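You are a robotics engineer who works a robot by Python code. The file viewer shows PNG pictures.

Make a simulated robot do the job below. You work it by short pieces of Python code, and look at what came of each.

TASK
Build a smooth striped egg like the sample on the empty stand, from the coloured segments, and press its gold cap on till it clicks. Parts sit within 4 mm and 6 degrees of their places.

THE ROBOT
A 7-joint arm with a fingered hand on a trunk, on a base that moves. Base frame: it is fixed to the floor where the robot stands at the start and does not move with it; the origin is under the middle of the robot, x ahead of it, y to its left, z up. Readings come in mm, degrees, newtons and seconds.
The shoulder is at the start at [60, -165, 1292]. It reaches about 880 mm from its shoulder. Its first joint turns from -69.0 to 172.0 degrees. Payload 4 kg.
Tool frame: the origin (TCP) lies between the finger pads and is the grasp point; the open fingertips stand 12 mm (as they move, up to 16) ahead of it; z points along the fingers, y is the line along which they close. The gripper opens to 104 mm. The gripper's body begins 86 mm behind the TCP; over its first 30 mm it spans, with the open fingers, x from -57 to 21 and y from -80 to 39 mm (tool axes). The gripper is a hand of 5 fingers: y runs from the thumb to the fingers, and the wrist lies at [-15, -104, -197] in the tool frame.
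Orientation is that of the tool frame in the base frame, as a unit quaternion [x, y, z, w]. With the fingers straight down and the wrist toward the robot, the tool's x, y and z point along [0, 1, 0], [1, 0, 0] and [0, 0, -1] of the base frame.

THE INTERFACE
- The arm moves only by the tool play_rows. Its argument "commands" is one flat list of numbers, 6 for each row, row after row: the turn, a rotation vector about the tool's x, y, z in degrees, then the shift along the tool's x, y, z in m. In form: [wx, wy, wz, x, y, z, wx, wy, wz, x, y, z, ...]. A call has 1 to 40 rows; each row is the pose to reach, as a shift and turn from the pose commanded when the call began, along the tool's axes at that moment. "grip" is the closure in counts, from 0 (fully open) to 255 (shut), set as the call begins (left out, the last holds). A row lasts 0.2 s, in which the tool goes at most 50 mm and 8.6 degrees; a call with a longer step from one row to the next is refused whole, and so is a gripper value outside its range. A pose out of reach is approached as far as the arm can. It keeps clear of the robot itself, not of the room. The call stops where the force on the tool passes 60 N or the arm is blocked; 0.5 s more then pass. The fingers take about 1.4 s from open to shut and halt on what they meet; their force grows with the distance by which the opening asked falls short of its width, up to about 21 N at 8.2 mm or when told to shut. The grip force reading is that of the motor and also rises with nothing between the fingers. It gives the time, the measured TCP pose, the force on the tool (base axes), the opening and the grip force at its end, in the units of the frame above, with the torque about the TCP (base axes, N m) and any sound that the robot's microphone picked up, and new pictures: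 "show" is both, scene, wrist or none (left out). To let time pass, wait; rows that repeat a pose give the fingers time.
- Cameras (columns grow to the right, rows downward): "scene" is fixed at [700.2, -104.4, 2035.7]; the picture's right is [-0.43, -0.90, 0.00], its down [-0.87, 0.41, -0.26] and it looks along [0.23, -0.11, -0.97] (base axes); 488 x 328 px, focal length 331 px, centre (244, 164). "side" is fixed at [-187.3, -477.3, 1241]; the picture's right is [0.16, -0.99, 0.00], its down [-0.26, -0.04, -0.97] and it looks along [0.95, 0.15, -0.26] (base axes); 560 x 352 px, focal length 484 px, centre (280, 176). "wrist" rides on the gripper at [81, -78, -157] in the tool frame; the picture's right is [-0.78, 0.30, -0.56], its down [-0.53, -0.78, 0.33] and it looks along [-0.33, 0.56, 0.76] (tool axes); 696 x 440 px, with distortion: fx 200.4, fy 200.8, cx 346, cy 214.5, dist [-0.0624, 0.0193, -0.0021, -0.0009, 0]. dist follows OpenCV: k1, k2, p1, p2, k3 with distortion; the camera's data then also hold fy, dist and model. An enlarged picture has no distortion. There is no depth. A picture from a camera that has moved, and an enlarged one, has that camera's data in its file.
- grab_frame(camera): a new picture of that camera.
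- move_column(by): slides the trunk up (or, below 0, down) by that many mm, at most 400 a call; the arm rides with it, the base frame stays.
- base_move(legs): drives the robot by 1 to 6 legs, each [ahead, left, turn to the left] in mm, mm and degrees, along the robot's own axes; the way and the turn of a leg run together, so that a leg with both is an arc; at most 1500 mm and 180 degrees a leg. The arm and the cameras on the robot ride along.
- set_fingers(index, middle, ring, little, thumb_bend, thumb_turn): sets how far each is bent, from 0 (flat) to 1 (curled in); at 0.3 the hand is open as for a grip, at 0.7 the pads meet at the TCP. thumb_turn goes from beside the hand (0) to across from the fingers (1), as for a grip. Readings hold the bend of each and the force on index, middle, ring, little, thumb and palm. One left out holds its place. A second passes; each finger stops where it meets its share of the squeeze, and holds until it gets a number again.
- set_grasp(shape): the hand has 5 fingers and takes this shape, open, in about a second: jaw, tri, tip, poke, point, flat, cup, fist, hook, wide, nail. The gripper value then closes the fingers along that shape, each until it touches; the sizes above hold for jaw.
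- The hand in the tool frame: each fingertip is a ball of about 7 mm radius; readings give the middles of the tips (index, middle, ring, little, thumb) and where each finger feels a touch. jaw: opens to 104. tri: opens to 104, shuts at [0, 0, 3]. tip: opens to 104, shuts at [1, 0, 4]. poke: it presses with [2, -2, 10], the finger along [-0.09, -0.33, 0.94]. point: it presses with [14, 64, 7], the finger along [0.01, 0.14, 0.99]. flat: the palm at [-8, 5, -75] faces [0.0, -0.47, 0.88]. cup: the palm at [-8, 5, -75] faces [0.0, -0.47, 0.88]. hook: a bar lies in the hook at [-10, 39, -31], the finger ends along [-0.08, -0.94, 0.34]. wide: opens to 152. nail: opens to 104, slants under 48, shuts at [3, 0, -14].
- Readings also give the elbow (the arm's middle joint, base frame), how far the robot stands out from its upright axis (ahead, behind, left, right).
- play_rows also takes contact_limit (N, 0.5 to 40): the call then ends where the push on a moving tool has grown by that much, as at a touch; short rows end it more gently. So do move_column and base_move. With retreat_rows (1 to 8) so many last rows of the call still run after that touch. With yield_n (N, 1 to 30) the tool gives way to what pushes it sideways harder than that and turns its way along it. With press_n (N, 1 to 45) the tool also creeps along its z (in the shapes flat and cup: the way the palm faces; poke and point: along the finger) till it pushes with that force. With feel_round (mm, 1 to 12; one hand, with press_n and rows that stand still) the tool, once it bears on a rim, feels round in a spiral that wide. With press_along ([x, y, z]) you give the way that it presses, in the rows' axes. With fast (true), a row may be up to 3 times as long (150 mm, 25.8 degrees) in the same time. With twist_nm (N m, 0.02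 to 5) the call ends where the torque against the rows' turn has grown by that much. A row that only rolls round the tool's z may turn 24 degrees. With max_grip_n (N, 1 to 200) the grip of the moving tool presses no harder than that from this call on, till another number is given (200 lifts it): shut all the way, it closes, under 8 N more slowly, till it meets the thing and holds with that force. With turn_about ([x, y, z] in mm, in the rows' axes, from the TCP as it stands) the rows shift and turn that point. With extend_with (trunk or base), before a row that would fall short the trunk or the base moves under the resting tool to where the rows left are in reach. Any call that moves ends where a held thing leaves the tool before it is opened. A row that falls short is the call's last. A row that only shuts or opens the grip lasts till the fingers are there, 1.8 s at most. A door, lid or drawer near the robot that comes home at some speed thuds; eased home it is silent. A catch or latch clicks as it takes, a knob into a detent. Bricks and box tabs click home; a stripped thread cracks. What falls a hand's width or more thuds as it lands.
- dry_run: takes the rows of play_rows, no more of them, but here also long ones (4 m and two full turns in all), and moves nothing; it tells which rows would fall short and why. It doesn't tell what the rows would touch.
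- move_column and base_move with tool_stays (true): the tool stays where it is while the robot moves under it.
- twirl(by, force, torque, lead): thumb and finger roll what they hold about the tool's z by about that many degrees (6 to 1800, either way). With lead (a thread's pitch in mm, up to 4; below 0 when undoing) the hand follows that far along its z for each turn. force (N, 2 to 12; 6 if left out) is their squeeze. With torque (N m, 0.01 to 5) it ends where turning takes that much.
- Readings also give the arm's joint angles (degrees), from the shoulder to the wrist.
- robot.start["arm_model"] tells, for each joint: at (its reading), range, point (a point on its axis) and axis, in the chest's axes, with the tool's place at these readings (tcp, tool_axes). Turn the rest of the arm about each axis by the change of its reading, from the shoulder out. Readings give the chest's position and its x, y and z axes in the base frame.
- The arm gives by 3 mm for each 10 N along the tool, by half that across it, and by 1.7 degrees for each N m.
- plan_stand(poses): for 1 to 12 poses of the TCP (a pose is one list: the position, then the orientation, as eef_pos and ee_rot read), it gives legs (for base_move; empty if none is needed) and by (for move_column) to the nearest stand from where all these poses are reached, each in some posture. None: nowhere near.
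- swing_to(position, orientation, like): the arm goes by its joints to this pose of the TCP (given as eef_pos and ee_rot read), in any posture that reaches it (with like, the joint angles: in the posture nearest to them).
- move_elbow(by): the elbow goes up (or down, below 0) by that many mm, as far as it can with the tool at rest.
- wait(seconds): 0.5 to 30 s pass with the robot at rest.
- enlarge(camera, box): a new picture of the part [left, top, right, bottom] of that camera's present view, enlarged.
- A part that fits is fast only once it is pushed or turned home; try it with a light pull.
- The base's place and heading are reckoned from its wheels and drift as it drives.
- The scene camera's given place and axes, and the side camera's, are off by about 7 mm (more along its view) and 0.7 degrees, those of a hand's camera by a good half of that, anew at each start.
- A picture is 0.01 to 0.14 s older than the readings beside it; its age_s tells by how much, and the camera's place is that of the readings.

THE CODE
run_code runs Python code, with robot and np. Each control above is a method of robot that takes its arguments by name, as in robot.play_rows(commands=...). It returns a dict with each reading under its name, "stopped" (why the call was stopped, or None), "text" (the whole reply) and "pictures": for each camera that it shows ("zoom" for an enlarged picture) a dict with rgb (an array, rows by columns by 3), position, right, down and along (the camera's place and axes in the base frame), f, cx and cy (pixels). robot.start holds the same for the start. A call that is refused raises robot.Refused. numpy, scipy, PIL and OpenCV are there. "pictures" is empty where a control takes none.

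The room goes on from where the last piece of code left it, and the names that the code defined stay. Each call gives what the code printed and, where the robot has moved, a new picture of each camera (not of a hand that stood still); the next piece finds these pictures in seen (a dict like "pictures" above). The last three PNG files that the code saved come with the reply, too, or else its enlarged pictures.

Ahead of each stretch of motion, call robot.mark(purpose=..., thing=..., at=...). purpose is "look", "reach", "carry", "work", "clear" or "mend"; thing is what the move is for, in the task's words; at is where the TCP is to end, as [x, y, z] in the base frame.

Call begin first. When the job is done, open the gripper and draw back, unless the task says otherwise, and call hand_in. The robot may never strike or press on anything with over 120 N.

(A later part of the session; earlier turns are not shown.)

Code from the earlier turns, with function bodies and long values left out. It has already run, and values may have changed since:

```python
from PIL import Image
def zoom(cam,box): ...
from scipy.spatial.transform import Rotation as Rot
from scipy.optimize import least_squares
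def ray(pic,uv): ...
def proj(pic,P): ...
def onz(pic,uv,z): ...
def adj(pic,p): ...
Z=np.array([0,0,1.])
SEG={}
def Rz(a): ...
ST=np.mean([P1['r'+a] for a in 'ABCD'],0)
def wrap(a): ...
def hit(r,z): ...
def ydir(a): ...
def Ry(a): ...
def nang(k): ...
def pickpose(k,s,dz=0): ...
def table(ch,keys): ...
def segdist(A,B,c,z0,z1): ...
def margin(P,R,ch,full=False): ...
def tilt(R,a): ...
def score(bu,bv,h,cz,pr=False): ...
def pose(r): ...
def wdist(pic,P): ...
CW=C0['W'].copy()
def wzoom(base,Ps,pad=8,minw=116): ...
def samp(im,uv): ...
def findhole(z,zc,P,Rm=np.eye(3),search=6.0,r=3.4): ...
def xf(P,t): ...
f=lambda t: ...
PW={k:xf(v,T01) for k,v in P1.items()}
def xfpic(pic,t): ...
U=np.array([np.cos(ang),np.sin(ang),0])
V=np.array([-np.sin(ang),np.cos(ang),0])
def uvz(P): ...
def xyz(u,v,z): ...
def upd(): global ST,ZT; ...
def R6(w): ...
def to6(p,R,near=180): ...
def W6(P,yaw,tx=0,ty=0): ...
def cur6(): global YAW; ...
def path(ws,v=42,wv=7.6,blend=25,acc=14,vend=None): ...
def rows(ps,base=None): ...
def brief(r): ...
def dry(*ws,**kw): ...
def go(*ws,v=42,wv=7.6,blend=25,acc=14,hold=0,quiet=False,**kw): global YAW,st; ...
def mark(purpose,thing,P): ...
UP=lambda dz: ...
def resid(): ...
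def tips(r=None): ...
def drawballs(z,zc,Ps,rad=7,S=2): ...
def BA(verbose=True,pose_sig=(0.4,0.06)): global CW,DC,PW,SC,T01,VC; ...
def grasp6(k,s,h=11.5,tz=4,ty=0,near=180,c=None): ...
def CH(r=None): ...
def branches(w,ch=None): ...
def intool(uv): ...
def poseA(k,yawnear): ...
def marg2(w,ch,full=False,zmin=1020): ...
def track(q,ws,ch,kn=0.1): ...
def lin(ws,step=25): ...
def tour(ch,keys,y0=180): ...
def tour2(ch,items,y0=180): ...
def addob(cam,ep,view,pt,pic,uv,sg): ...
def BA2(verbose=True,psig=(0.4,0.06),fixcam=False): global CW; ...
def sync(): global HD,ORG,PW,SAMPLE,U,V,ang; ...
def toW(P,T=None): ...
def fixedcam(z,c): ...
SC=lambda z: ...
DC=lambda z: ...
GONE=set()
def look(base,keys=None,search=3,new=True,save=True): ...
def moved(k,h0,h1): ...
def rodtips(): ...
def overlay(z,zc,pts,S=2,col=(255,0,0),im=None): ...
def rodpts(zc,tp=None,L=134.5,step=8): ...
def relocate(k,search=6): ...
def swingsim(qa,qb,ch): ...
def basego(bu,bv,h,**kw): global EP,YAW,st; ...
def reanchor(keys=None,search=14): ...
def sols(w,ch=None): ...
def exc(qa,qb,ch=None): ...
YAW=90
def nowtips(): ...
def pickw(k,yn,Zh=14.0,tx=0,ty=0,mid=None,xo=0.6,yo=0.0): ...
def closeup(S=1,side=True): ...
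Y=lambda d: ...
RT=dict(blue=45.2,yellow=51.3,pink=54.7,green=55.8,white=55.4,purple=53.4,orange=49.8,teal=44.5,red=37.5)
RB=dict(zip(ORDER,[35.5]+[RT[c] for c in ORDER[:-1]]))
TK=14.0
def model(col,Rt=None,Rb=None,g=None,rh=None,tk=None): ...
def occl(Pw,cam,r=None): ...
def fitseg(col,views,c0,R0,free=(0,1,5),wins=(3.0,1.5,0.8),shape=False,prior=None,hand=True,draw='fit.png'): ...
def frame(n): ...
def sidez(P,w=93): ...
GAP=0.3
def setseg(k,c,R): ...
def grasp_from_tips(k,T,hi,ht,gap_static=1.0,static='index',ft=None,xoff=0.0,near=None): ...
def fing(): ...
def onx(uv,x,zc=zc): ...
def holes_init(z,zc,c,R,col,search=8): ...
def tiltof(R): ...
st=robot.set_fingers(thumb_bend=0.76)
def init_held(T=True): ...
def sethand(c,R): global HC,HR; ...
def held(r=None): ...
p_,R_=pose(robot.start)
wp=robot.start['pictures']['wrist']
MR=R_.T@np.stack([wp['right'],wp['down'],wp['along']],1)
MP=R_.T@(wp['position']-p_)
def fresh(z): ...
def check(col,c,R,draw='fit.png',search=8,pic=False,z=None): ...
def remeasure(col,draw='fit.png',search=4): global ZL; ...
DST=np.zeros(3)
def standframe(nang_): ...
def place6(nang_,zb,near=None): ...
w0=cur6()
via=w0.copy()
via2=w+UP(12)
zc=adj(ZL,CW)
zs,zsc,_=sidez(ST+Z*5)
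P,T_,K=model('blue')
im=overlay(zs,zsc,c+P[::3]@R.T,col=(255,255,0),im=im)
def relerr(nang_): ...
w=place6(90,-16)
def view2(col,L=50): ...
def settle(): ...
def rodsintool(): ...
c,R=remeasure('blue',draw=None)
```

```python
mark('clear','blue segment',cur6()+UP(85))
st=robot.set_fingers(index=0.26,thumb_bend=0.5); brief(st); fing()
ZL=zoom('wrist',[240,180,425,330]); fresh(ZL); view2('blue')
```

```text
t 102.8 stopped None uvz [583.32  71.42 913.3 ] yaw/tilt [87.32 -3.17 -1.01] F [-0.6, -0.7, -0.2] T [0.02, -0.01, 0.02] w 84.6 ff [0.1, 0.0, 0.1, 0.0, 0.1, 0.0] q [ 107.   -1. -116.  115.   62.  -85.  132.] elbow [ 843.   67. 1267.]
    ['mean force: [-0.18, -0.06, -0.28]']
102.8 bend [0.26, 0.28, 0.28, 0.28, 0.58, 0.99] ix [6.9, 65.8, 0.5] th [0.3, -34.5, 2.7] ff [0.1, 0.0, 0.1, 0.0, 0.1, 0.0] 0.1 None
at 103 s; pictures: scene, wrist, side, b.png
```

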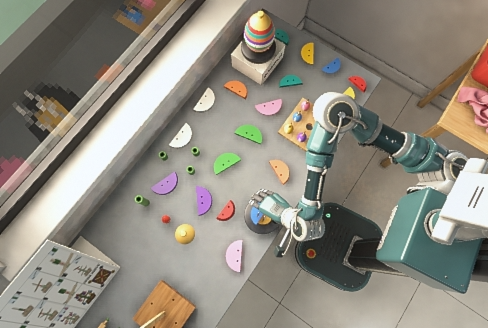

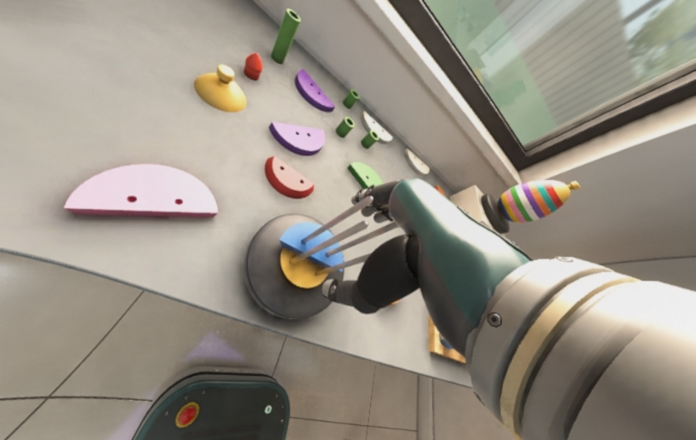

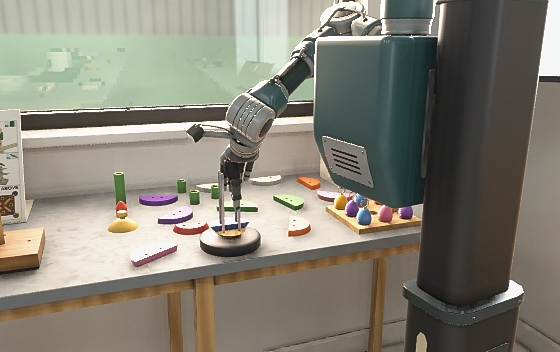

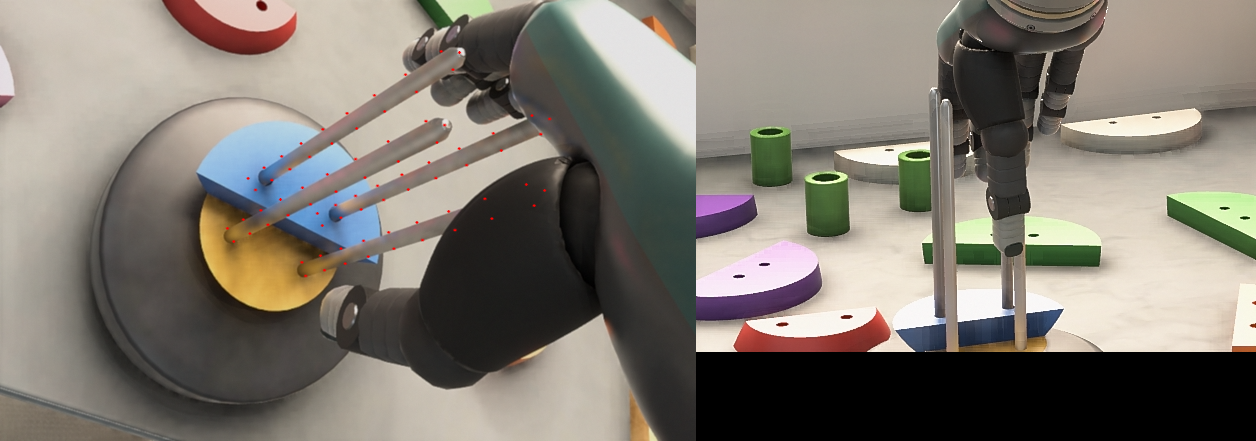

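```python
w0=cur6(); ftF=np.array([[6,5,-1],[0,0,0],[0,0,0],[0,0,0],[0,-62,2.]])
w,free=grasp_from_tips('blue2',False,11.5,9.5,gap_static=2,ft=ftF,near=80); print(uvz(w[:3]),w[3:],free)
def transit(w,up=1005,hover=35,lift=True,mid=None):
    w0=cur6(); a=w0.copy(); a[2]=max(up,w0[2])+8; b=w.copy(); b[2]=mid or 935; d=(w0-w)[:2]; b[:2]+=d/np.linalg.norm(d)*25
    a2=a+(b-a)*min(0.5,130/np.linalg.norm(d)); a2[2]=a[2]
    return [a,a2,b,w+UP(hover)]
ws=transit(w); r=dry(*ws,blend=15); q,worst,err,mm,ez=track(st['joint angles'],lin([cur6(),*ws,w]),CH()); print(q.round(),worst,mm,ez); r=dry(*ws,w,blend=15)
```

```text
[1260.87  214.59  811.21] [67.9   0.85  0.  ] 8.296426321032214
every row is in reach
fingertips at the last pose, as now bent (base frame): [[1320.0, -735.0, 850.0], [1320.0, -753.0, 846.0], [1321.0, -770.0, 850.0], [1321.0, -786.0, 870.0], [1221.0, -755.0, 848.0]]
[  83.   86. -112.   83.   64.  -31.   48.] 0.012962258455094012 6.719461666052979 1164.9467727515857
every row is in reach
fingertips at the last pose, as now bent (base frame): [[1320.0, -735.0, 815.0], [1320.0, -753.0, 811.0], [1321.0, -770.0, 815.0], [1321.0, -786.0, 836.0], [1222.0, -755.0, 813.0]]
at 103 s; pictures: scene, wrist, side
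```

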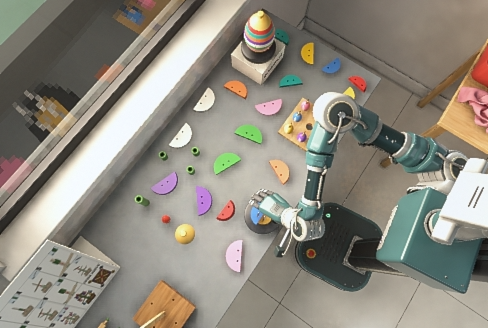

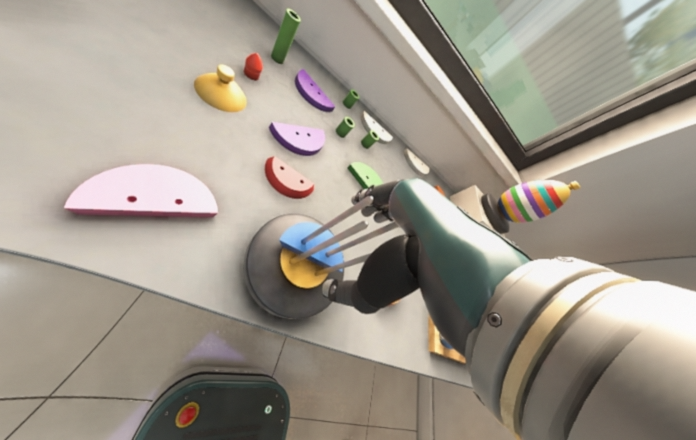

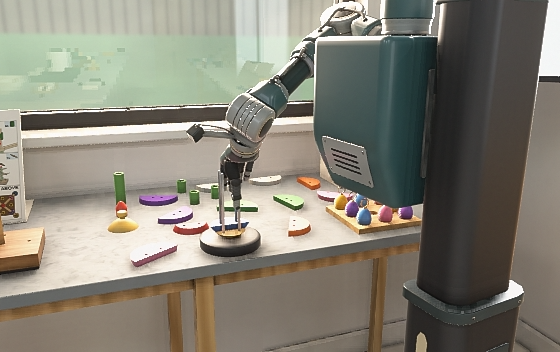

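```python
def drytour(*ws):
    r=robot.dry_run(commands=rows(np.array(ws))); print(r['text'].split('fingertips')[0].strip()[:600]); return r
back=W6(np.r_[ST[:2],1000],87)
drytour(*ws,w,ws[3],ws[2],ws[1],back,back+UP(-85))
mark('reach','blue segment',w)
go(*ws,blend=15); settle()
st=robot.set_fingers(index=0.72,middle=0.2,ring=0.2,little=0.2,thumb_bend=0.28); fing()
```

```text
every row is in reach
t 108.8 stopped None uvz [1261.34  215.79  852.3 ] yaw/tilt [68.2   0.66 -0.12] F [0.3, -0.8, 0.4] T [-0.01, 0.01, 0.0] w 83.0 ff [0.0, 0.1, 0.1, 0.0, 0.1, 0.0] q [ 103.   90. -125.   88.   64.  -39.   45.] elbow [1246. -187. 1168.]
    ["joints allow a turn about the tool's z of: [140.0, -10.0]"]
110.1 bend [0.54, 0.2, 0.2, 0.19, 0.36, 1.0] ix [7.0, 21.8, 7.7] th [-4.6, -60.1, 0.9] ff [0.0, 0.0, 0.0, 0.1, 0.0, 0.0] 0.1 None
at 110 s; pictures: scene, wrist, side
```

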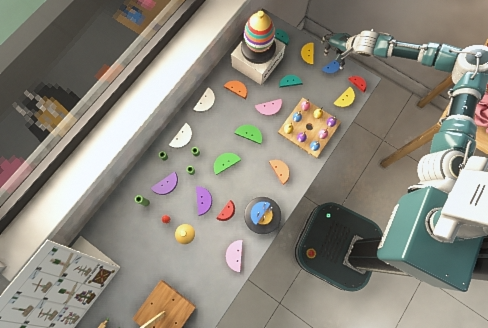

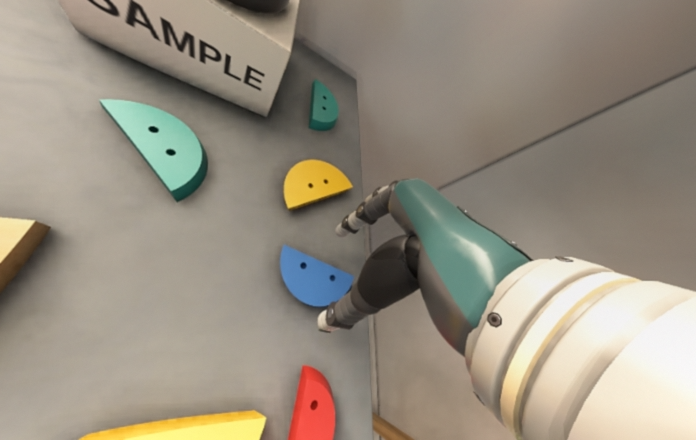

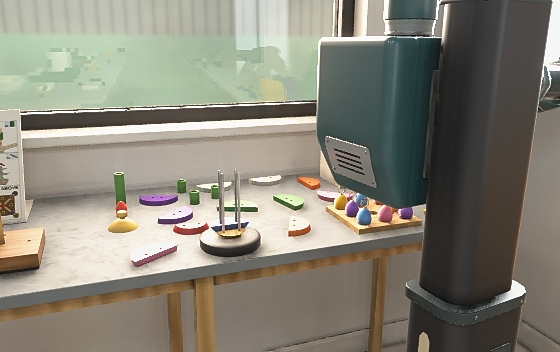

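```python
def survey(k,draw='fit.png',shape=False,search=4):
    col=k[:-1]; base=robot.grab_frame(camera='wrist')['pictures']['wrist']; fresh(base); g=SEG[k]; R=frame(g['n']); P=g['c']+model(col)[0]@R.T
    z=wzoom(base,P,pad=10); zc=adj(z,CW); c=holes_init(z,zc,g['c'],R,col,search)
    if shape:
        c,R,info=fitseg(col,[(z,zc,1)],c,R,wins=(1.5,.8),shape=True,draw=draw,prior=[20,20,20,2,2,.5,.3,.3]); print('shape',info['x'][6:])
    c,R,info=fitseg(col,[(z,zc,1)],c,R,wins=(2,1.2,.8),draw=draw); print(k,'n',info['n'],'med',info['med'],'inl',info['inl'],'moved by',(c-g['c']).round(1),info['x'][5]); 
    g['c']=np.r_[c[:2],ZT+TK]; g['n']=R[:,1]; return c,R
st=robot.wait(seconds=0.8); fing(); print(st['fingertips'])
c,R=survey('blue2')
zf=zoom('wrist',[270,200,440,345]); Image.fromarray(drawballs(zf,adj(zf,CW),tips()[[0,4]],S=1)).save('a.png')
```

```text
110.9 bend [0.71, 0.2, 0.2, 0.19, 0.34, 0.97] ix [6.4, 5.0, 2.6] th [-4.6, -60.1, 0.9] ff [0.0, 0.1, 0.0, 0.1, 0.0, 0.0] 0.0 None
[[6.4, 5.0, 2.6], [-11.5, 75.4, 1.4], [-29.7, 74.0, -4.7], [-46.2, 64.9, -23.9], [-4.6, -60.1, 0.9]]
blue2 n 109 med 0.32 inl 0.84 moved by [1.1 0.1 0. ] 0.05
at 111 s; pictures: scene, wrist, side, fit.png, a.png
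```

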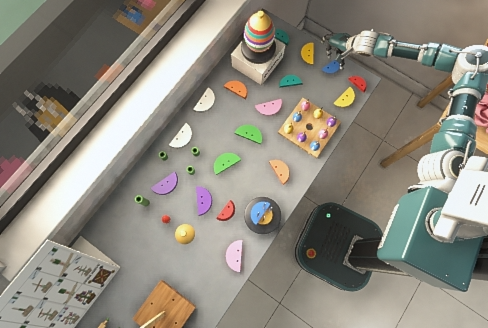

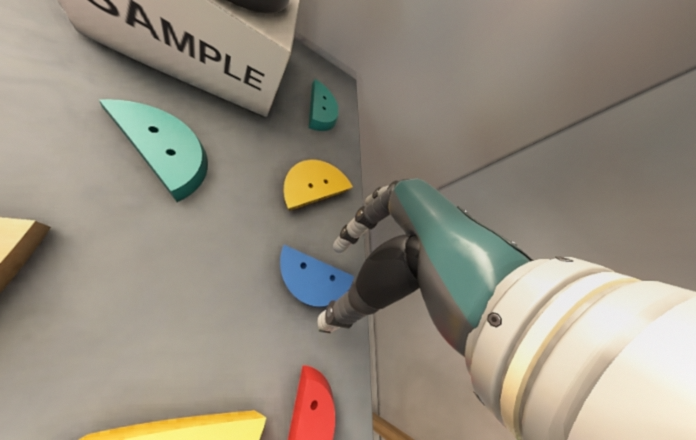

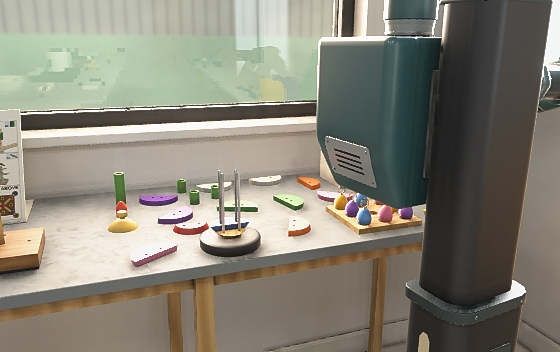

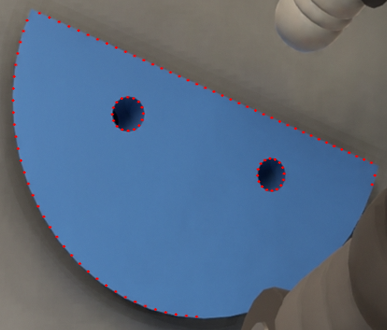

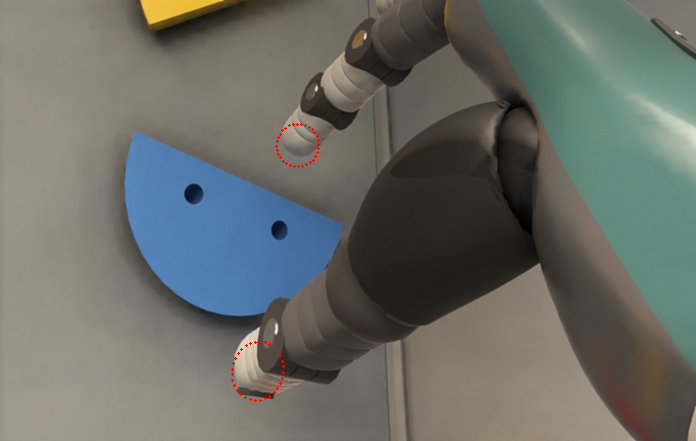

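```python
def survey(k,draw='fit.png',shape=False,search=4):
    col=k[:-1]; base=robot.grab_frame(camera='wrist')['pictures']['wrist']; fresh(base); g=SEG[k]; R=frame(g['n']); P=g['c']+model(col)[0]@R.T
    z=wzoom(base,P,pad=10); zc=adj(z,CW); c=holes_init(z,zc,g['c'],R,col,search)
    if shape:
        c,R,info=fitseg(col,[(z,zc,1)],c,R,free=(0,1,2,5),wins=(1.5,.8),shape=True,draw=draw,prior=[20,20,2,20,2,2,.05,.05,.05]); print('shape',info['x'][6:8],'z',info['x'][2])
    c,R,info=fitseg(col,[(z,zc,1)],c,R,free=(0,1,2,5),wins=(2,1.2,.8),draw=draw); print(k,'n',info['n'],'med',info['med'],'inl',info['inl'],'moved by',(c-g['c']).round(1),info['x'][5],'top h',round(c[2]-ZT,1))
    g['c']=c; g['n']=R[:,1]; return c,R
def grasp_from_tips(k,T,hi,ht,gap=2.5,ix=None,th=None,near=None,xoff=0.0):
    """index (held still) beside the segment with a small gap; thumb (as it will be at the touch) on the axis"""
    ft=np.array(st['fingertips']); ix=ft[0] if ix is None else np.array(ix,float); th=ft[4] if th is None else np.array(th,float)
    g=SEG[k]; n=g['n']; col=k[:-1]; d=n if T else -n; z0=g['c'][2]-TK
    yaw0=np.degrees(np.arctan2(d@V,d@U)); yaw0=(near or YAW)+wrap(yaw0-(near or YAW))
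    def f(a):
        v=R6([0,0,0,a[0],a[1],0])@(ix-th); return [v@np.cross(d,Z),v[2]-(hi-ht)]
    a=least_squares(f,[yaw0,0]).x; R=R6([0,0,0,a[0],a[1],0])
    def rarc(h):
        if RT[col]>=RB[col]: return RT[col]+7
        hs=np.linspace(0,TK,57); rr=RB[col]+(RT[col]-RB[col])*hs/TK; m=np.abs(hs-h)<6.99; return (rr[m]+np.sqrt(49-(hs[m]-h)**2)).max()
    P=g['c']+n*((rarc(hi)+gap) if T else (GAP-7-gap))+np.cross(n,Z)*xoff; P[2]=z0+hi
    w=W6(P-R@ix,a[0],a[1],0); span=rarc(hi if T else ht)-GAP+7
    return w,abs((R@(ft[0]-ft[4]))@n)-span-gap
def pieceframe(k): g=SEG[k]; print('tips in piece frame',((tips()-g['c'])@frame(g['n'])).round(1).tolist())
c,R=survey('blue2',draw=None)
w,free=grasp_from_tips('blue2',False,10.5,9.5,th=(1.5,-50,3)); print(uvz(w[:3]),w[3:],free)
go(w+UP(12),w,v=14,blend=5,hold=2); settle(); print(cur6()-w); pieceframe('blue2')
```

```text
blue2 n 109 med 0.12 inl 1.0 moved by [-0.3  0.2  0.9] -0.04 top h 14.9
[1261.55  215.72  814.58] [67.93 -0.63  0.  ] 4.7339838239333645
t 112.3 stopped None uvz [1262.31  216.28  816.7 ] yaw/tilt [67.79 -0.41  0.05] F [0.1, -0.4, -0.1] T [-0.01, 0.01, 0.0] w 48.4 ff [0.0, 0.1, 0.1, 0.0, 0.1, 0.0] q [  98.   87. -127.   86.   59.  -32.   53.] elbow [1244. -173. 1168.]
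    ['mean force: [0.12, 0.47, -0.12]', "joints allow a turn about the tool's z of: [140.0, -10.0]"]
[-1.18 -0.92 -0.07 -0.23  0.27  0.07]
tips in piece frame [[-2.0, -5.6, -1.5], [-25.0, -76.3, -2.0], [-43.0, -73.2, 4.1], [-58.6, -62.5, 23.2], [-5.6, 58.0, -2.3]]
at 112 s; pictures: scene, wrist, side, 311_zoom.png
```

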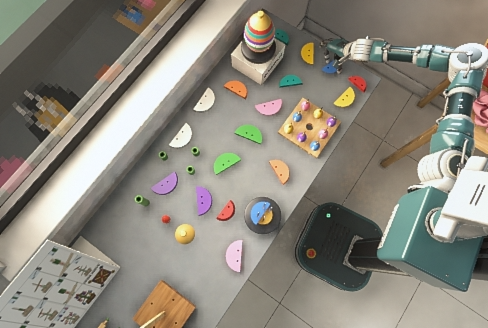

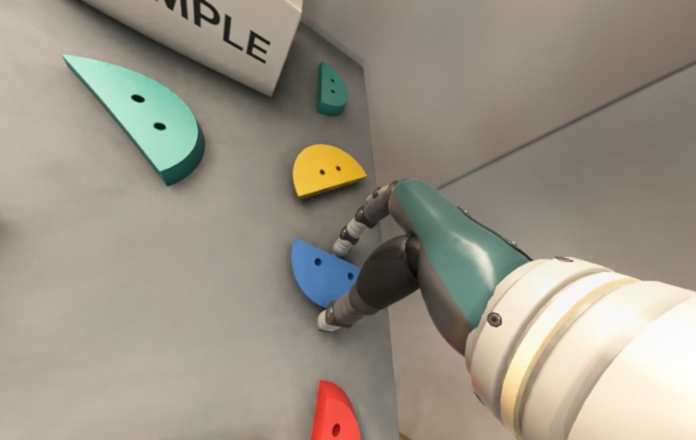

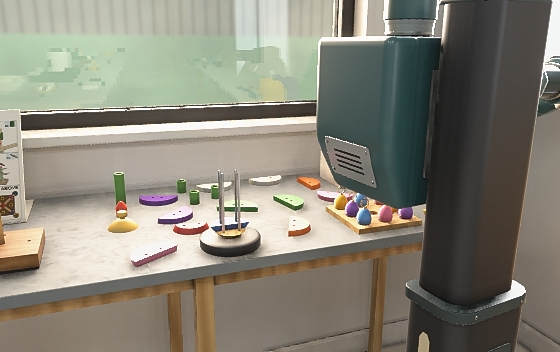

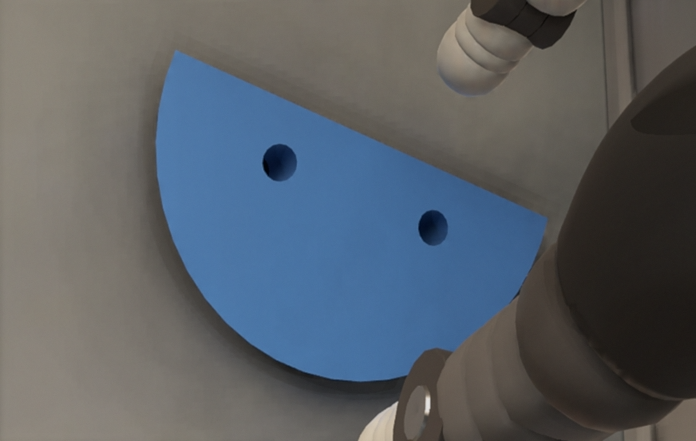

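```python
fing(); c,R=survey('blue2',draw=None); pieceframe('blue2')
zf=zoom('wrist',[270,200,440,345]); Image.fromarray(drawballs(zf,adj(zf,CW),tips()[[0,4]],S=1)).save('a.png')
```

```text
112.3 bend [0.72, 0.2, 0.2, 0.19, 0.34, 0.98] ix [4.9, 2.9, 0.5] th [-4.6, -60.1, 0.9] ff [0.0, 0.1, 0.1, 0.0, 0.1, 0.0] 0.1 None
blue2 n 90 med 0.14 inl 1.0 moved by [-1.3 -0.3  0.4] -0.03 top h 15.3
tips in piece frame [[-1.9, -6.9, -1.9], [-24.9, -77.6, -2.3], [-42.9, -74.5, 3.7], [-58.5, -63.8, 22.9], [-5.6, 56.7, -2.7]]
at 112 s; pictures: a.png
```

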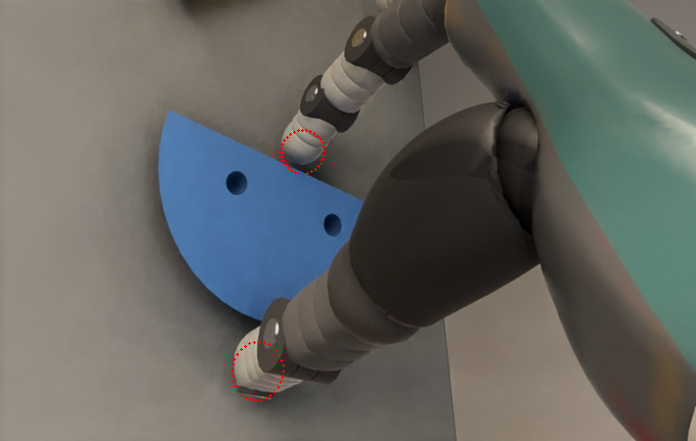

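```python
st=robot.set_fingers(thumb_bend=0.47); fing()
ZB=[255,190,425,345]
def init_held(T=True):
    t=tips(); a,b=(t[4],t[0]) if T else (t[0],t[4]); n=b-a; n[2]=0; n/=np.linalg.norm(n)
    c=a+n*5.0; c[2]=(a[2]+b[2])/2+4; return c,frame(n)
def remeasure(col,draw='fit.png',search=4):
    global ZL
    ZL=zoom('wrist',ZB); fresh(ZL); c0,R0=held(); c,R=check(col,c0,R0,draw=draw,search=search,z=ZL); print('slip',(c-c0)@R0,np.degrees(Rot.from_matrix(R0.T@R).as_rotvec())); sethand(c,R); return c,R
settle(); sethand(*init_held(False)); c,R=remeasure('blue',search=6)
```

```text
113.6 bend [0.72, 0.2, 0.2, 0.19, 0.52, 0.95] ix [5.3, 0.8, 0.9] th [10.3, -28.0, 2.9] ff [0.1, 0.0, 0.0, 0.0, 0.0, 0.0] 0.1 None
n 26 med 0.99 inl 0.5 arc up / roll [ 8.6 15. ] top h 28.7 tips in piece frame [[-17.2, -10.7, -9.9], [-13.1, 17.2, -17.7]]
slip [11.94  6.19 12.57] [ 10.11 -14.25  10.58]
at 114 s; pictures: scene, wrist, side, fit.png
```

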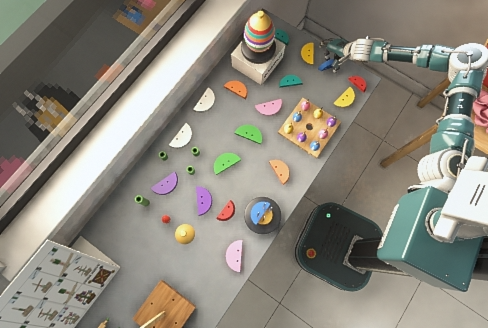

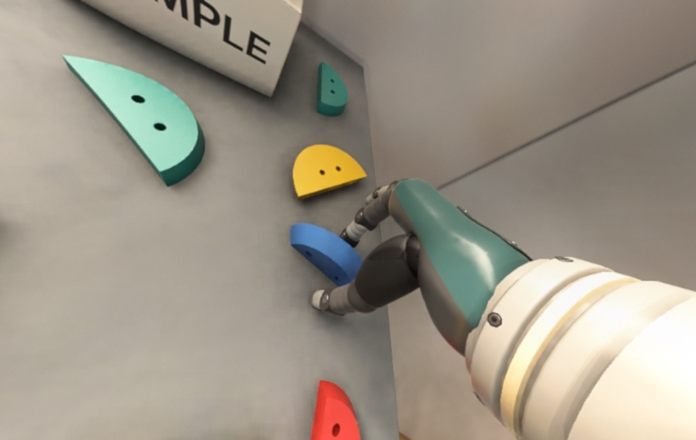

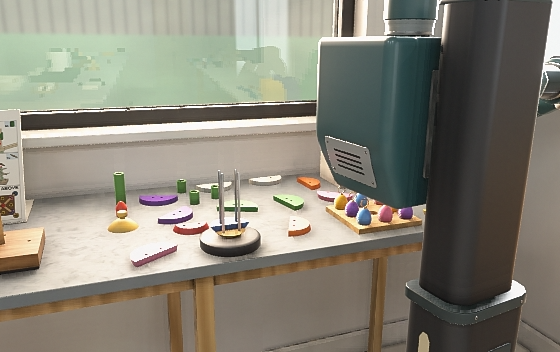

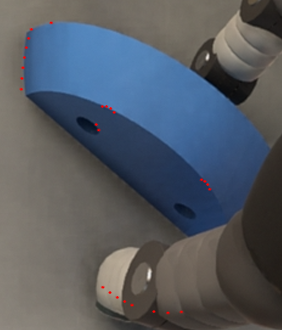

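```python
def lean(z,uv,tip,L,sgn):
    zc=adj(z,CW); Rt=np.stack([z['right'],z['down'],z['along']],1)@MR.T; pt=z['position']-Rt@MP
    o,d=ray(zc,np.array(uv,float)); o=(o-pt)@Rt; d=d@Rt; tip=np.array(tip); out=[]
    for x in tip[0]+np.arange(5,14,1.):
        q=o+d*(x-o[0])/d[0]; out.append((round(float(x-tip[0])),round(float(np.linalg.norm((q-tip)[1:])),1),round(float(np.degrees(np.arctan2(sgn*(tip[1]-q[1]),tip[2]-q[2]))))))
    return out
print(lean(zf,(273,331),(-4.6,-60.1,0.9),23,-1))
st=robot.wait(seconds=0.5); fing()
zf=zoom('wrist',[260,195,430,340]); Image.fromarray(drawballs(zf,adj(zf,CW),tips()[[0,4]],S=2)).save('a.png')
c=proj(SC(robot.start['pictures']['scene']),SEG['blue2']['c']); z=zoom('scene',[c[0]-40,c[1]-27,c[0]+41,c[1]+27]); Image.fromarray(drawballs(z,SC(z),tips()[[0,4]],S=1)).save('b.png')
```

```text
[(5, 13.6, 41), (6, 14.8, 36), (7, 16.2, 31), (8, 17.6, 27), (9, 19.1, 24), (10, 20.6, 21), (11, 22.2, 19), (12, 23.8, 17), (13, 25.5, 15)]
114.3 bend [0.73, 0.2, 0.2, 0.19, 0.47, 0.96] ix [5.0, -1.1, 0.0] th [7.0, -38.4, 2.6] ff [0.0, 0.1, 0.0, 0.0, 0.0, 0.0] 0.0 None
at 114 s; pictures: scene, wrist, side, a.png, b.png
```

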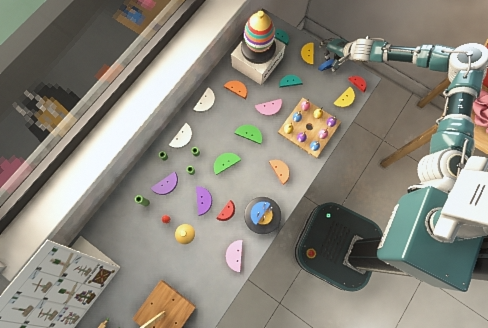

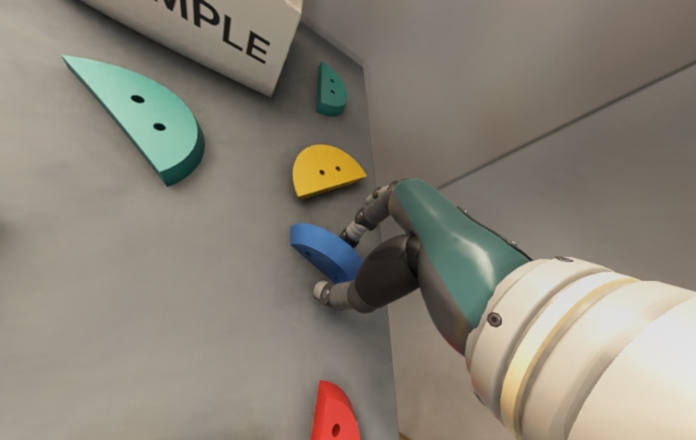

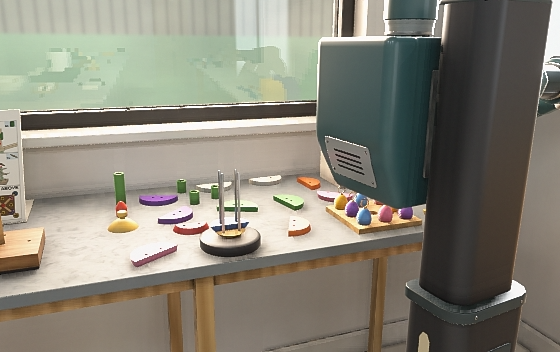

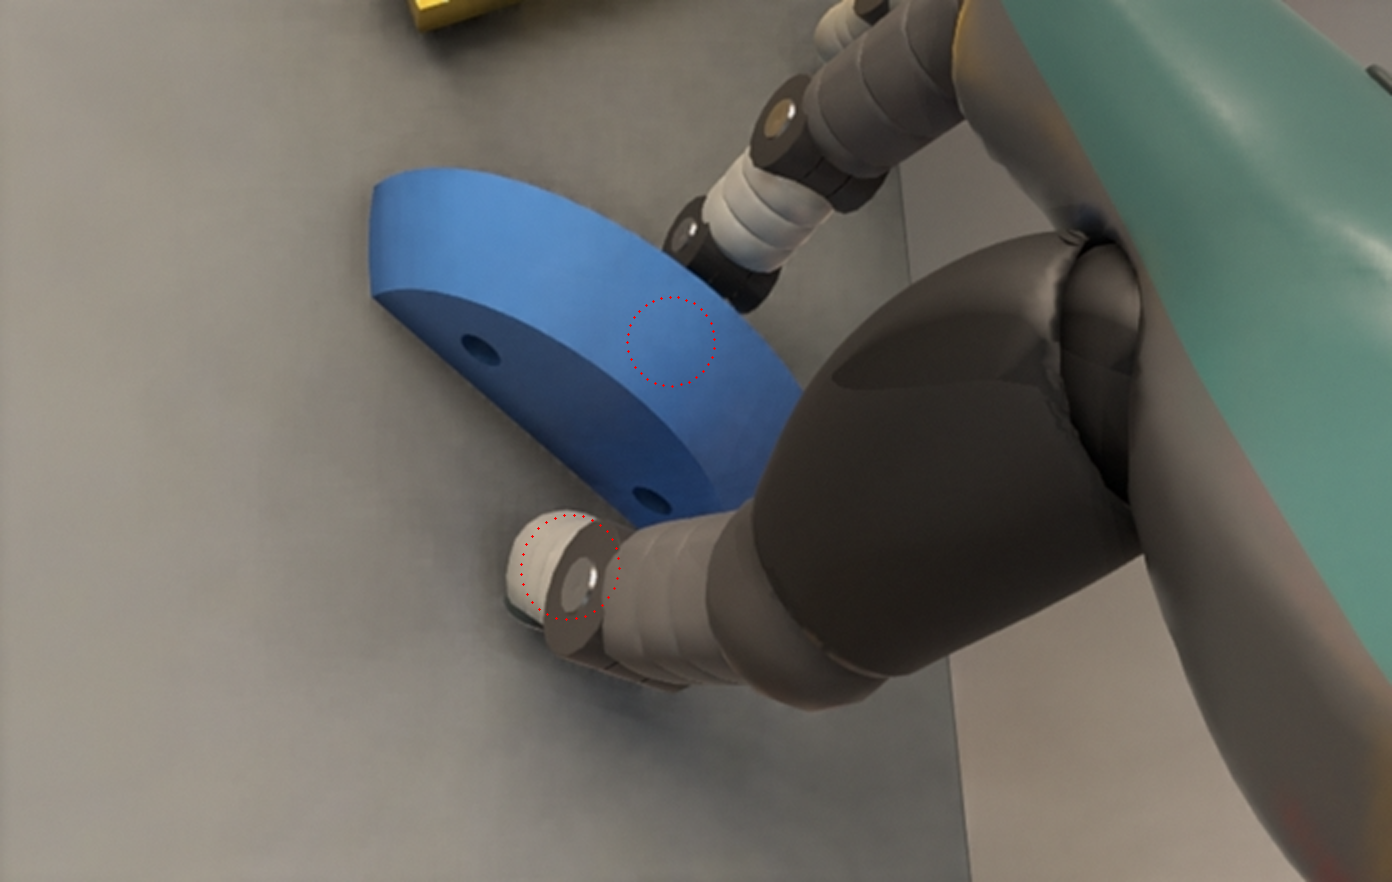

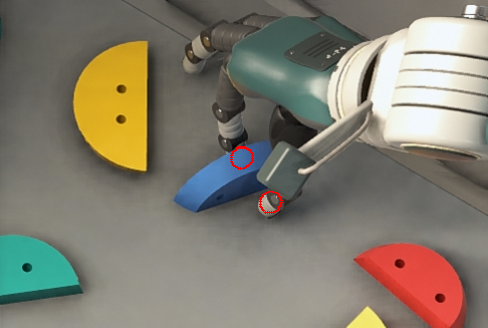

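```python
print(lean(zf,(289,292),(7.0,-38.4,2.6),23,-1))
w=cur6(); y=ydir(w[3]); mark('mend','blue segment',w+UP(22)+Y(-20))
st=robot.set_fingers(thumb_bend=0.31); fing()
go(w+UP(6)+Y(2),w+UP(22)+Y(2),w+UP(22),v=12,blend=3,quiet=True); settle()
w=cur6(); go(w+Y(-21),v=3,hold=2); fing()
zf=zoom('wrist',[240,195,430,360]); Image.fromarray(drawballs(zf,adj(zf,CW),tips()[[0,4]],S=1)).save('a.png')
```

```text
[(5, 16.4, -10), (6, 18.4, -11), (7, 20.5, -11), (8, 22.6, -11), (9, 24.7, -11), (10, 26.8, -12), (11, 28.9, -12), (12, 30.9, -12), (13, 33.0, -12)]
115.2 bend [0.73, 0.2, 0.2, 0.19, 0.33, 0.95] ix [5.0, -1.1, 0.0] th [3.9, -58.7, 2.7] ff [0.0, 0.1, 0.0, 0.1, 0.1, 0.1] 0.2 None
t 118.3 stopped None uvz [1253.36  197.2   837.3 ] yaw/tilt [67.63 -0.41  0.05] F [-0.3, 0.8, 0.0] T [0.02, 0.02, 0.03] w 42.5 ff [0.1, 0.0, 0.1, 0.0, 0.1, 0.0] q [ 100.   92. -124.   93.   57.  -37.   52.] elbow [1249. -200. 1166.]
    ['mean force: [-0.11, -0.17, 0.1]', "joints allow a turn about the tool's z of: [160.0, -10.0]"]
118.3 bend [0.73, 0.2, 0.2, 0.19, 0.33, 0.95] ix [5.0, -1.1, 0.0] th [3.9, -58.7, 2.7] ff [0.1, 0.0, 0.1, 0.0, 0.1, 0.0] 0.0 None
at 118 s; pictures: scene, wrist, side, a.png
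```

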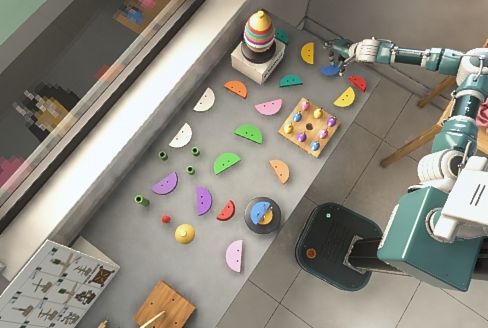

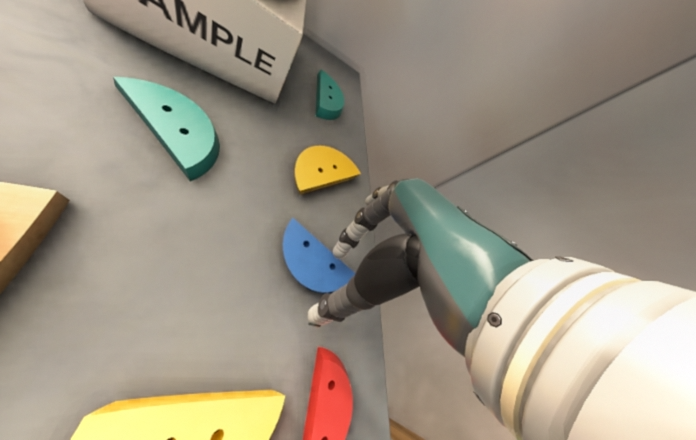

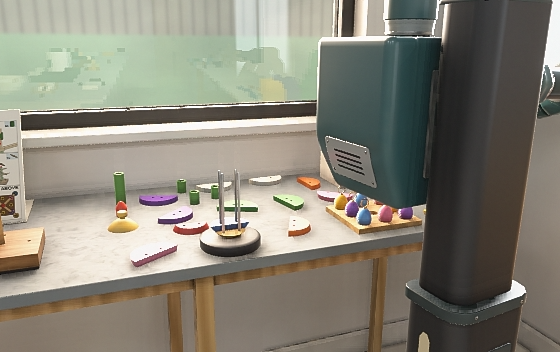

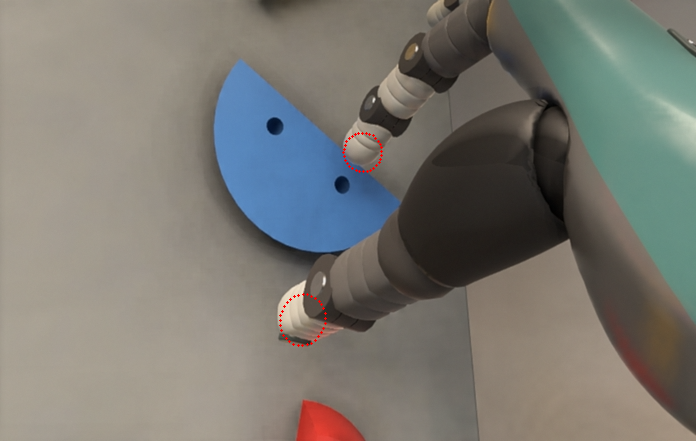

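```python
zc=adj(zf,CW); h0=onz(zc,(275,126),ZT+15); h1=onz(zc,(342,184),ZT+15); a=(h1-h0)/np.linalg.norm(h1-h0); n=np.cross(a,Z)
SEG['blue2']['c']=(h0+h1)/2-12*n; SEG['blue2']['n']=n
c,R=survey('blue2',draw=None); print(nang('blue2'))
def rarc(col,h):
    if RT[col]>=RB[col]: return RT[col]+7
    hs=np.linspace(0,TK,57); rr=RB[col]+(RT[col]-RB[col])*hs/TK; m=np.abs(hs-h)<6.99; return (rr[m]+np.sqrt(49-(hs[m]-h)**2)).max()
def graspw(k,T,ha,hf,gap=2.5,arc=None,flat=None,near=None,xoff=0.0):
    """arc-side finger (held still) beside the arc with a small gap at height ha; flat-side finger (as at the touch) on the axis at height hf"""
    ft=np.array(st['fingertips']); fa,ff=(ft[0],ft[4]) if T else (ft[4],ft[0])
    arc=fa if arc is None else np.array(arc,float); flat=ff if flat is None else np.array(flat,float)
    g=SEG[k]; n=g['n']; col=k[:-1]; d=n if T else -n; z0=g['c'][2]-TK
    yaw0=np.degrees(np.arctan2(d@V,d@U)); yaw0=(near or YAW)+wrap(yaw0-(near or YAW))
    def f(a):
        v=R6([0,0,0,a[0],a[1],0])@(arc-flat); return [v@np.cross(d,Z),v[2]-(ha-hf)]
    a=least_squares(f,[yaw0,0]).x; R=R6([0,0,0,a[0],a[1],0])
    P=g['c']+n*(rarc(col,ha)+gap)+np.cross(n,Z)*xoff; P[2]=z0+ha
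    return W6(P-R@arc,a[0],a[1],0),(R@(fa-ff))@n-(rarc(col,ha)-GAP+7)-gap
mark('reach','blue segment',SEG['blue2']['c'])
st=robot.set_fingers(index=0.61,thumb_bend=0.395); fing()
w,free=graspw('blue2',False,9,9.5,arc=(3,-47,3),flat=(6.5,12,4)); w[2]=cur6()[2]-3; dry(w,w+UP(-20))
go(w,v=10,hold=3); settle(); fing()
zf=zoom('wrist',[260,195,430,340]); Image.fromarray(drawballs(zf,adj(zf,CW),tips()[[0,4]],S=1)).save('a.png')
```

```text
blue2 n 122 med 0.16 inl 0.91 moved by [-0.1 -0.2 -0.1] -0.29 top h 14.9
-123.74329940254621
119.6 bend [0.61, 0.2, 0.2, 0.19, 0.4, 0.96] ix [6.5, 19.6, 4.1] th [6.4, -49.1, 3.7] ff [0.1, 0.1, 0.0, 0.0, 0.0, 0.0] 0.0 None
every row is in reach
fingertips at the last pose, as now bent (base frame): [[1255.0, -741.0, 811.0], [1309.0, -767.0, 816.0], [1304.0, -783.0, 822.0], [1293.0, -799.0, 841.0], [1188.0, -732.0, 809.0]]
t 121.2 stopped None uvz [1243.82  198.85  834.5 ] yaw/tilt [52.54 -1.46  0.1 ] F [0.2, 0.5, 0.1] T [0.0, -0.03, -0.03] w 52.7 ff [0.0, 0.0, 0.1, 0.1, 0.0, 0.0] q [  98.   89. -124.   96.   45.  -48.   78.] elbow [1244. -182. 1171.]
    ['mean force: [0.0, -0.07, -0.13]', "joints allow a turn about the tool's z of: [150.0, -30.0]"]
121.2 bend [0.61, 0.2, 0.2, 0.19, 0.4, 0.96] ix [6.5, 19.6, 4.1] th [6.4, -49.1, 3.7] ff [0.0, 0.0, 0.1, 0.1, 0.0, 0.0] 0.1 None
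at 121 s; pictures: scene, wrist, side, a.png
```

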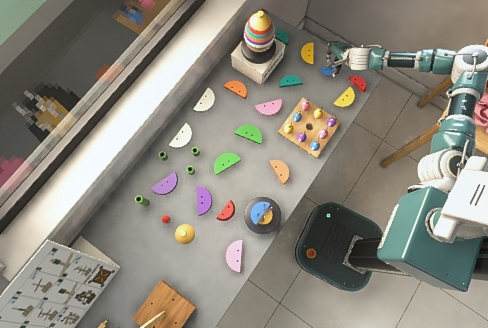

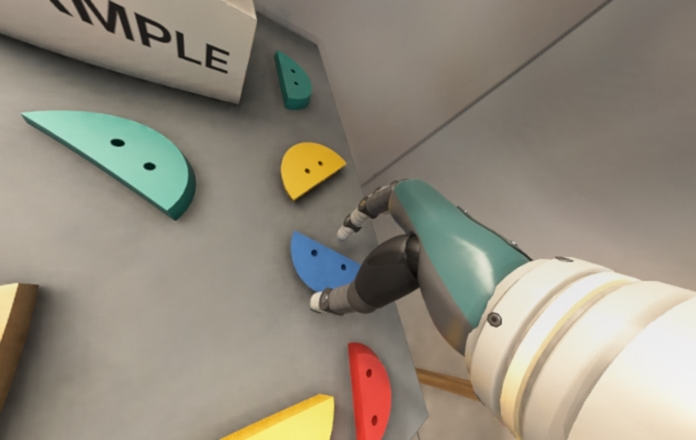

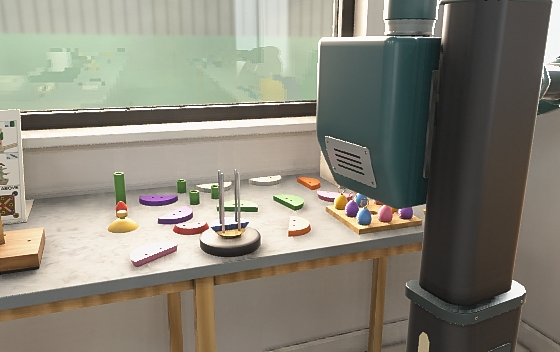

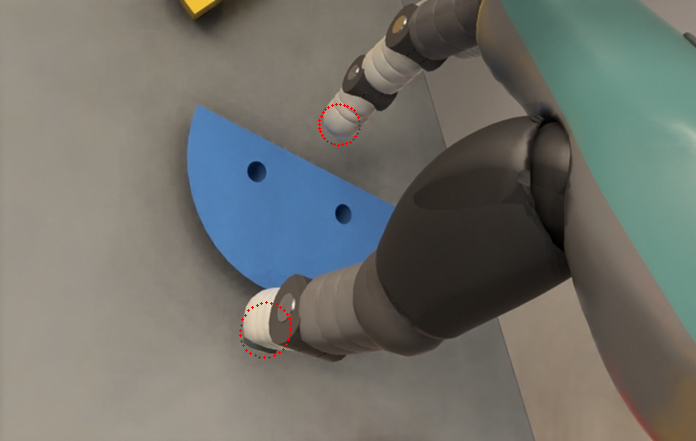

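```python
print(lean(zf,(286,305),(6.4,-47,3.7),23,-1))
w,free=graspw('blue2',False,9.3,9.0,gap=4.5,flat=(6.3,11,3.8)); print(uvz(w[:3]),w[3:],free)
go(w+UP(10),w,v=12,blend=4,hold=2); settle(); c,R=survey('blue2',draw=None); pieceframe('blue2')
t=(tips()-SEG['blue2']['c'])@frame(SEG['blue2']['n'])
assert -7<t[4,2]<-2.5 and -7<t[0,2]<-2.5 and abs(t[0,0])<3
st=robot.set_fingers(index=0.735); fing()
settle(); sethand(*init_held(False)); c,R=remeasure('blue',search=6)
Image.fromarray(drawballs(ZL,adj(ZL,CW),tips()[[0,4]],S=1)).save('a.png')
```

```text
[(5, 17.0, 8), (6, 19.0, 6), (7, 21.0, 4), (8, 22.9, 3), (9, 24.9, 2), (10, 26.9, 1), (11, 28.9, 0), (12, 31.0, -1), (13, 33.0, -2)]
[1245.3   200.12  814.36] [56.35  0.19  0.  ] 5.598026990821147
t 122.3 stopped None uvz [1246.94  199.26  816.2 ] yaw/tilt [56.28  0.16 -0.17] F [-0.5, 0.3, -0.1] T [0.01, -0.03, -0.02] w 52.7 ff [0.0, 0.0, 0.0, 0.1, 0.1, 0.0] q [  96.   88. -124.   93.   48.  -43.   73.] elbow [1243. -176. 1165.]
    ['mean force: [-0.19, 0.07, -0.02]', "joints allow a turn about the tool's z of: [140.0, -20.0]"]
blue2 n 96 med 0.11 inl 1.0 moved by [ 0.3 -1.4 -0.9] -0.12 top h 14.0
tips in piece frame [[-0.8, -11.8, -4.1], [-18.7, -67.7, -1.5], [-36.9, -66.3, 4.6], [-53.3, -57.3, 23.9], [-1.1, 56.9, -3.4]]
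123.6 bend [0.72, 0.2, 0.2, 0.19, 0.38, 0.98] ix [5.6, 2.1, 0.4] th [-1.5, -52.9, 2.3] ff [6.5, 0.0, 0.0, 0.1, 6.5, 0.1] 6.4 [[5.1, -3.0, 0.3], None, None, None, [-0.5, -46.7, 1.1]]
n 88 med 0.08 inl 0.98 arc up / roll [-1.3 -1.9] top h 17.6 tips in piece frame [[-1.6, -2.5, -3.9], [-1.8, 53.0, -4.3]]
slip [ 1.72 -2.47  0.61] [-1.26  1.93 -0.3 ]
at 124 s; pictures: scene, wrist, side, fit.png, a.png
```

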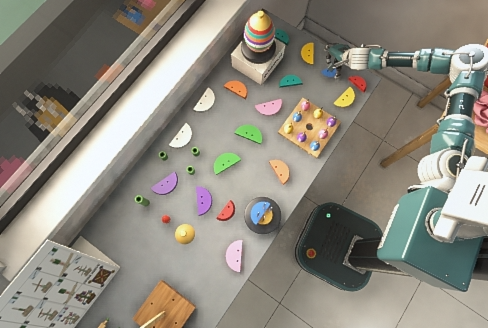

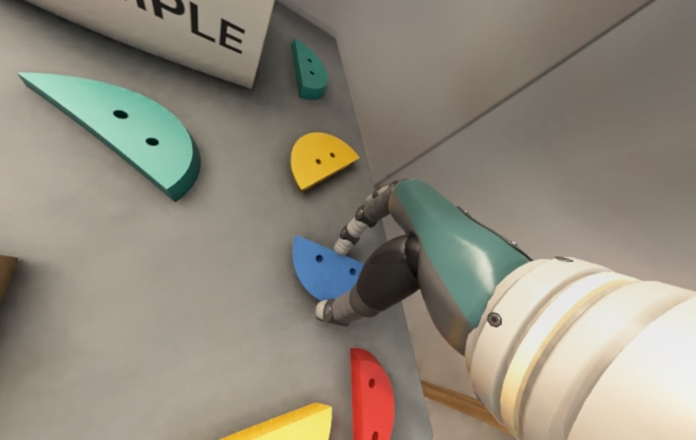

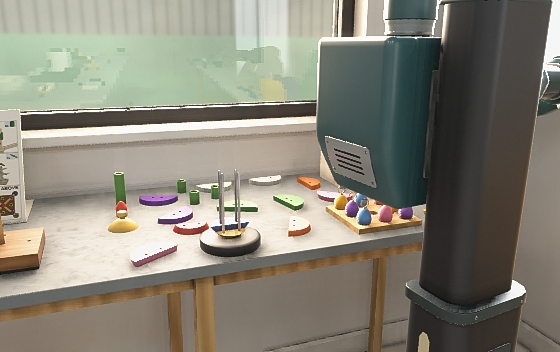

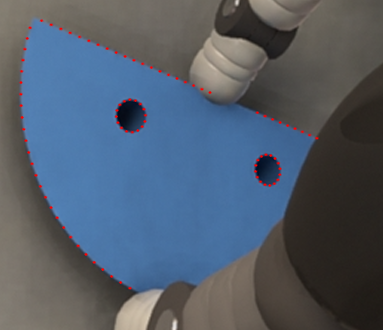

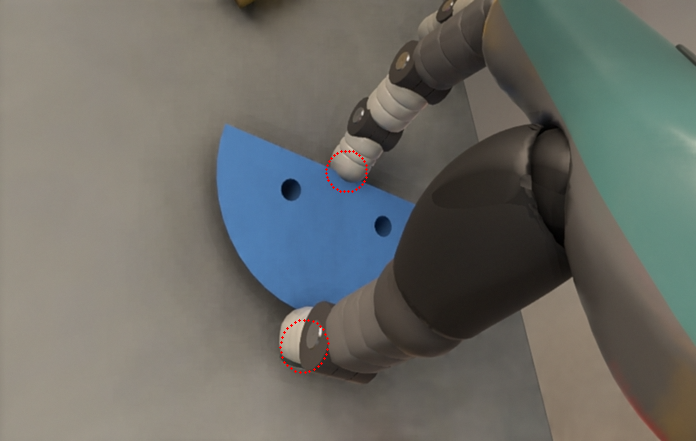

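```python
def carrypts(w,zmid=945,first=50):
    w0=cur6(); d=np.linalg.norm((w-w0)[:2]); a=w0+UP(first)
    b=w0+(w-w0)*min(0.3,90/d); b[2]=zmid; c_=w0+(w-w0)*max(0.5,1-150/d); c_[2]=w[2]+12; c_[3:]=w[3:]+(c_[3:]-w[3:])*.7
    e=w+UP(10); e[:2]+=(w0-w)[:2]/d*15
    return [a,b,c_,e,w]
def sidecheck(col,nang_):
    """second opinion from the side camera: how far the held segment and the rods lie from where the wrist camera puts them"""
    c,R=held(); zs,zsc,_=sidez(ST+Z*8); P,T_,K=model(col); im=overlay(zs,zsc,rodpts(zsc,rodtips()+np.r_[DST[:2],0],L=40),S=1.5)
    im=overlay(zs,zsc,c+P[::2]@R.T,S=1.5,col=(255,0,255) if col in('yellow','white','green','teal') else (255,255,0),im=im); zc=adj(ZL,CW)
    iw=overlay(ZL,zc,rodpts(zc,rodtips()+np.r_[DST[:2],0],step=12),S=1.2); h=min(im.shape[0],iw.shape[0]); Image.fromarray(np.hstack([iw[:h,100:720],im[:h,100:740]])).save('b.png')
def carry(k,nang_,near,zb=9,**kw):
    col=k[:-1]; GONE.add(k); w=place6(nang_,zb,near=near); ws=carrypts(w,**kw); r=drytour(*ws,w+UP(-70)); assert 'every row is in reach' in r['text']
    mark('carry',col+' segment',w+UP(-70)); go(*ws,v=38,blend=30,acc=10,hold=2); settle(); fing()
    remeasure(col,draw=None); relerr(nang_); sidecheck(col,nang_)
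carry('blue2',-90,85)
```

```text
every row is in reach
t 129.8 stopped None uvz [584.48  82.51 989.5 ] yaw/tilt [83.35  1.93  1.47] F [0.6, 0.1, -0.6] T [0.02, -0.02, -0.02] w 39.5 ff [7.2, 0.1, 0.0, 0.0, 7.1, 0.1] q [102.   8. -98. 113.  68. -96. 120.] elbow [ 891.   78. 1245.]
    ['mean force: [-0.14, -0.01, -0.14]', 'touch: [[3.6, -1.3, 0.7], -, -, -, [-1.5, -45.7, 1.6]]', "joints allow a turn about the tool's z of: [70.0, -260.0]"]
129.8 bend [0.72, 0.2, 0.2, 0.19, 0.4, 0.99] ix [3.4, 2.9, 1.2] th [-2.0, -50.8, 2.9] ff [7.2, 0.1, 0.0, 0.0, 7.1, 0.1] 7.0 [[3.6, -1.3, 0.7], None, None, None, [-1.5, -45.7, 1.6]]
n 79 med 0.12 inl 0.96 arc up / roll [-0.1 -2.5] top h 190.0 tips in piece frame [[-2.7, -1.3, -3.2], [-0.6, 52.7, -3.2]]
slip [-0.99 -1.65 -1.71] [-0.18  2.43  0.92]
rel. to stand (chord, n, underside over tips) [-1.61 -0.38  4.57] rot [-0.12  2.45  1.03]
at 130 s; pictures: scene, wrist, side, b.png
```

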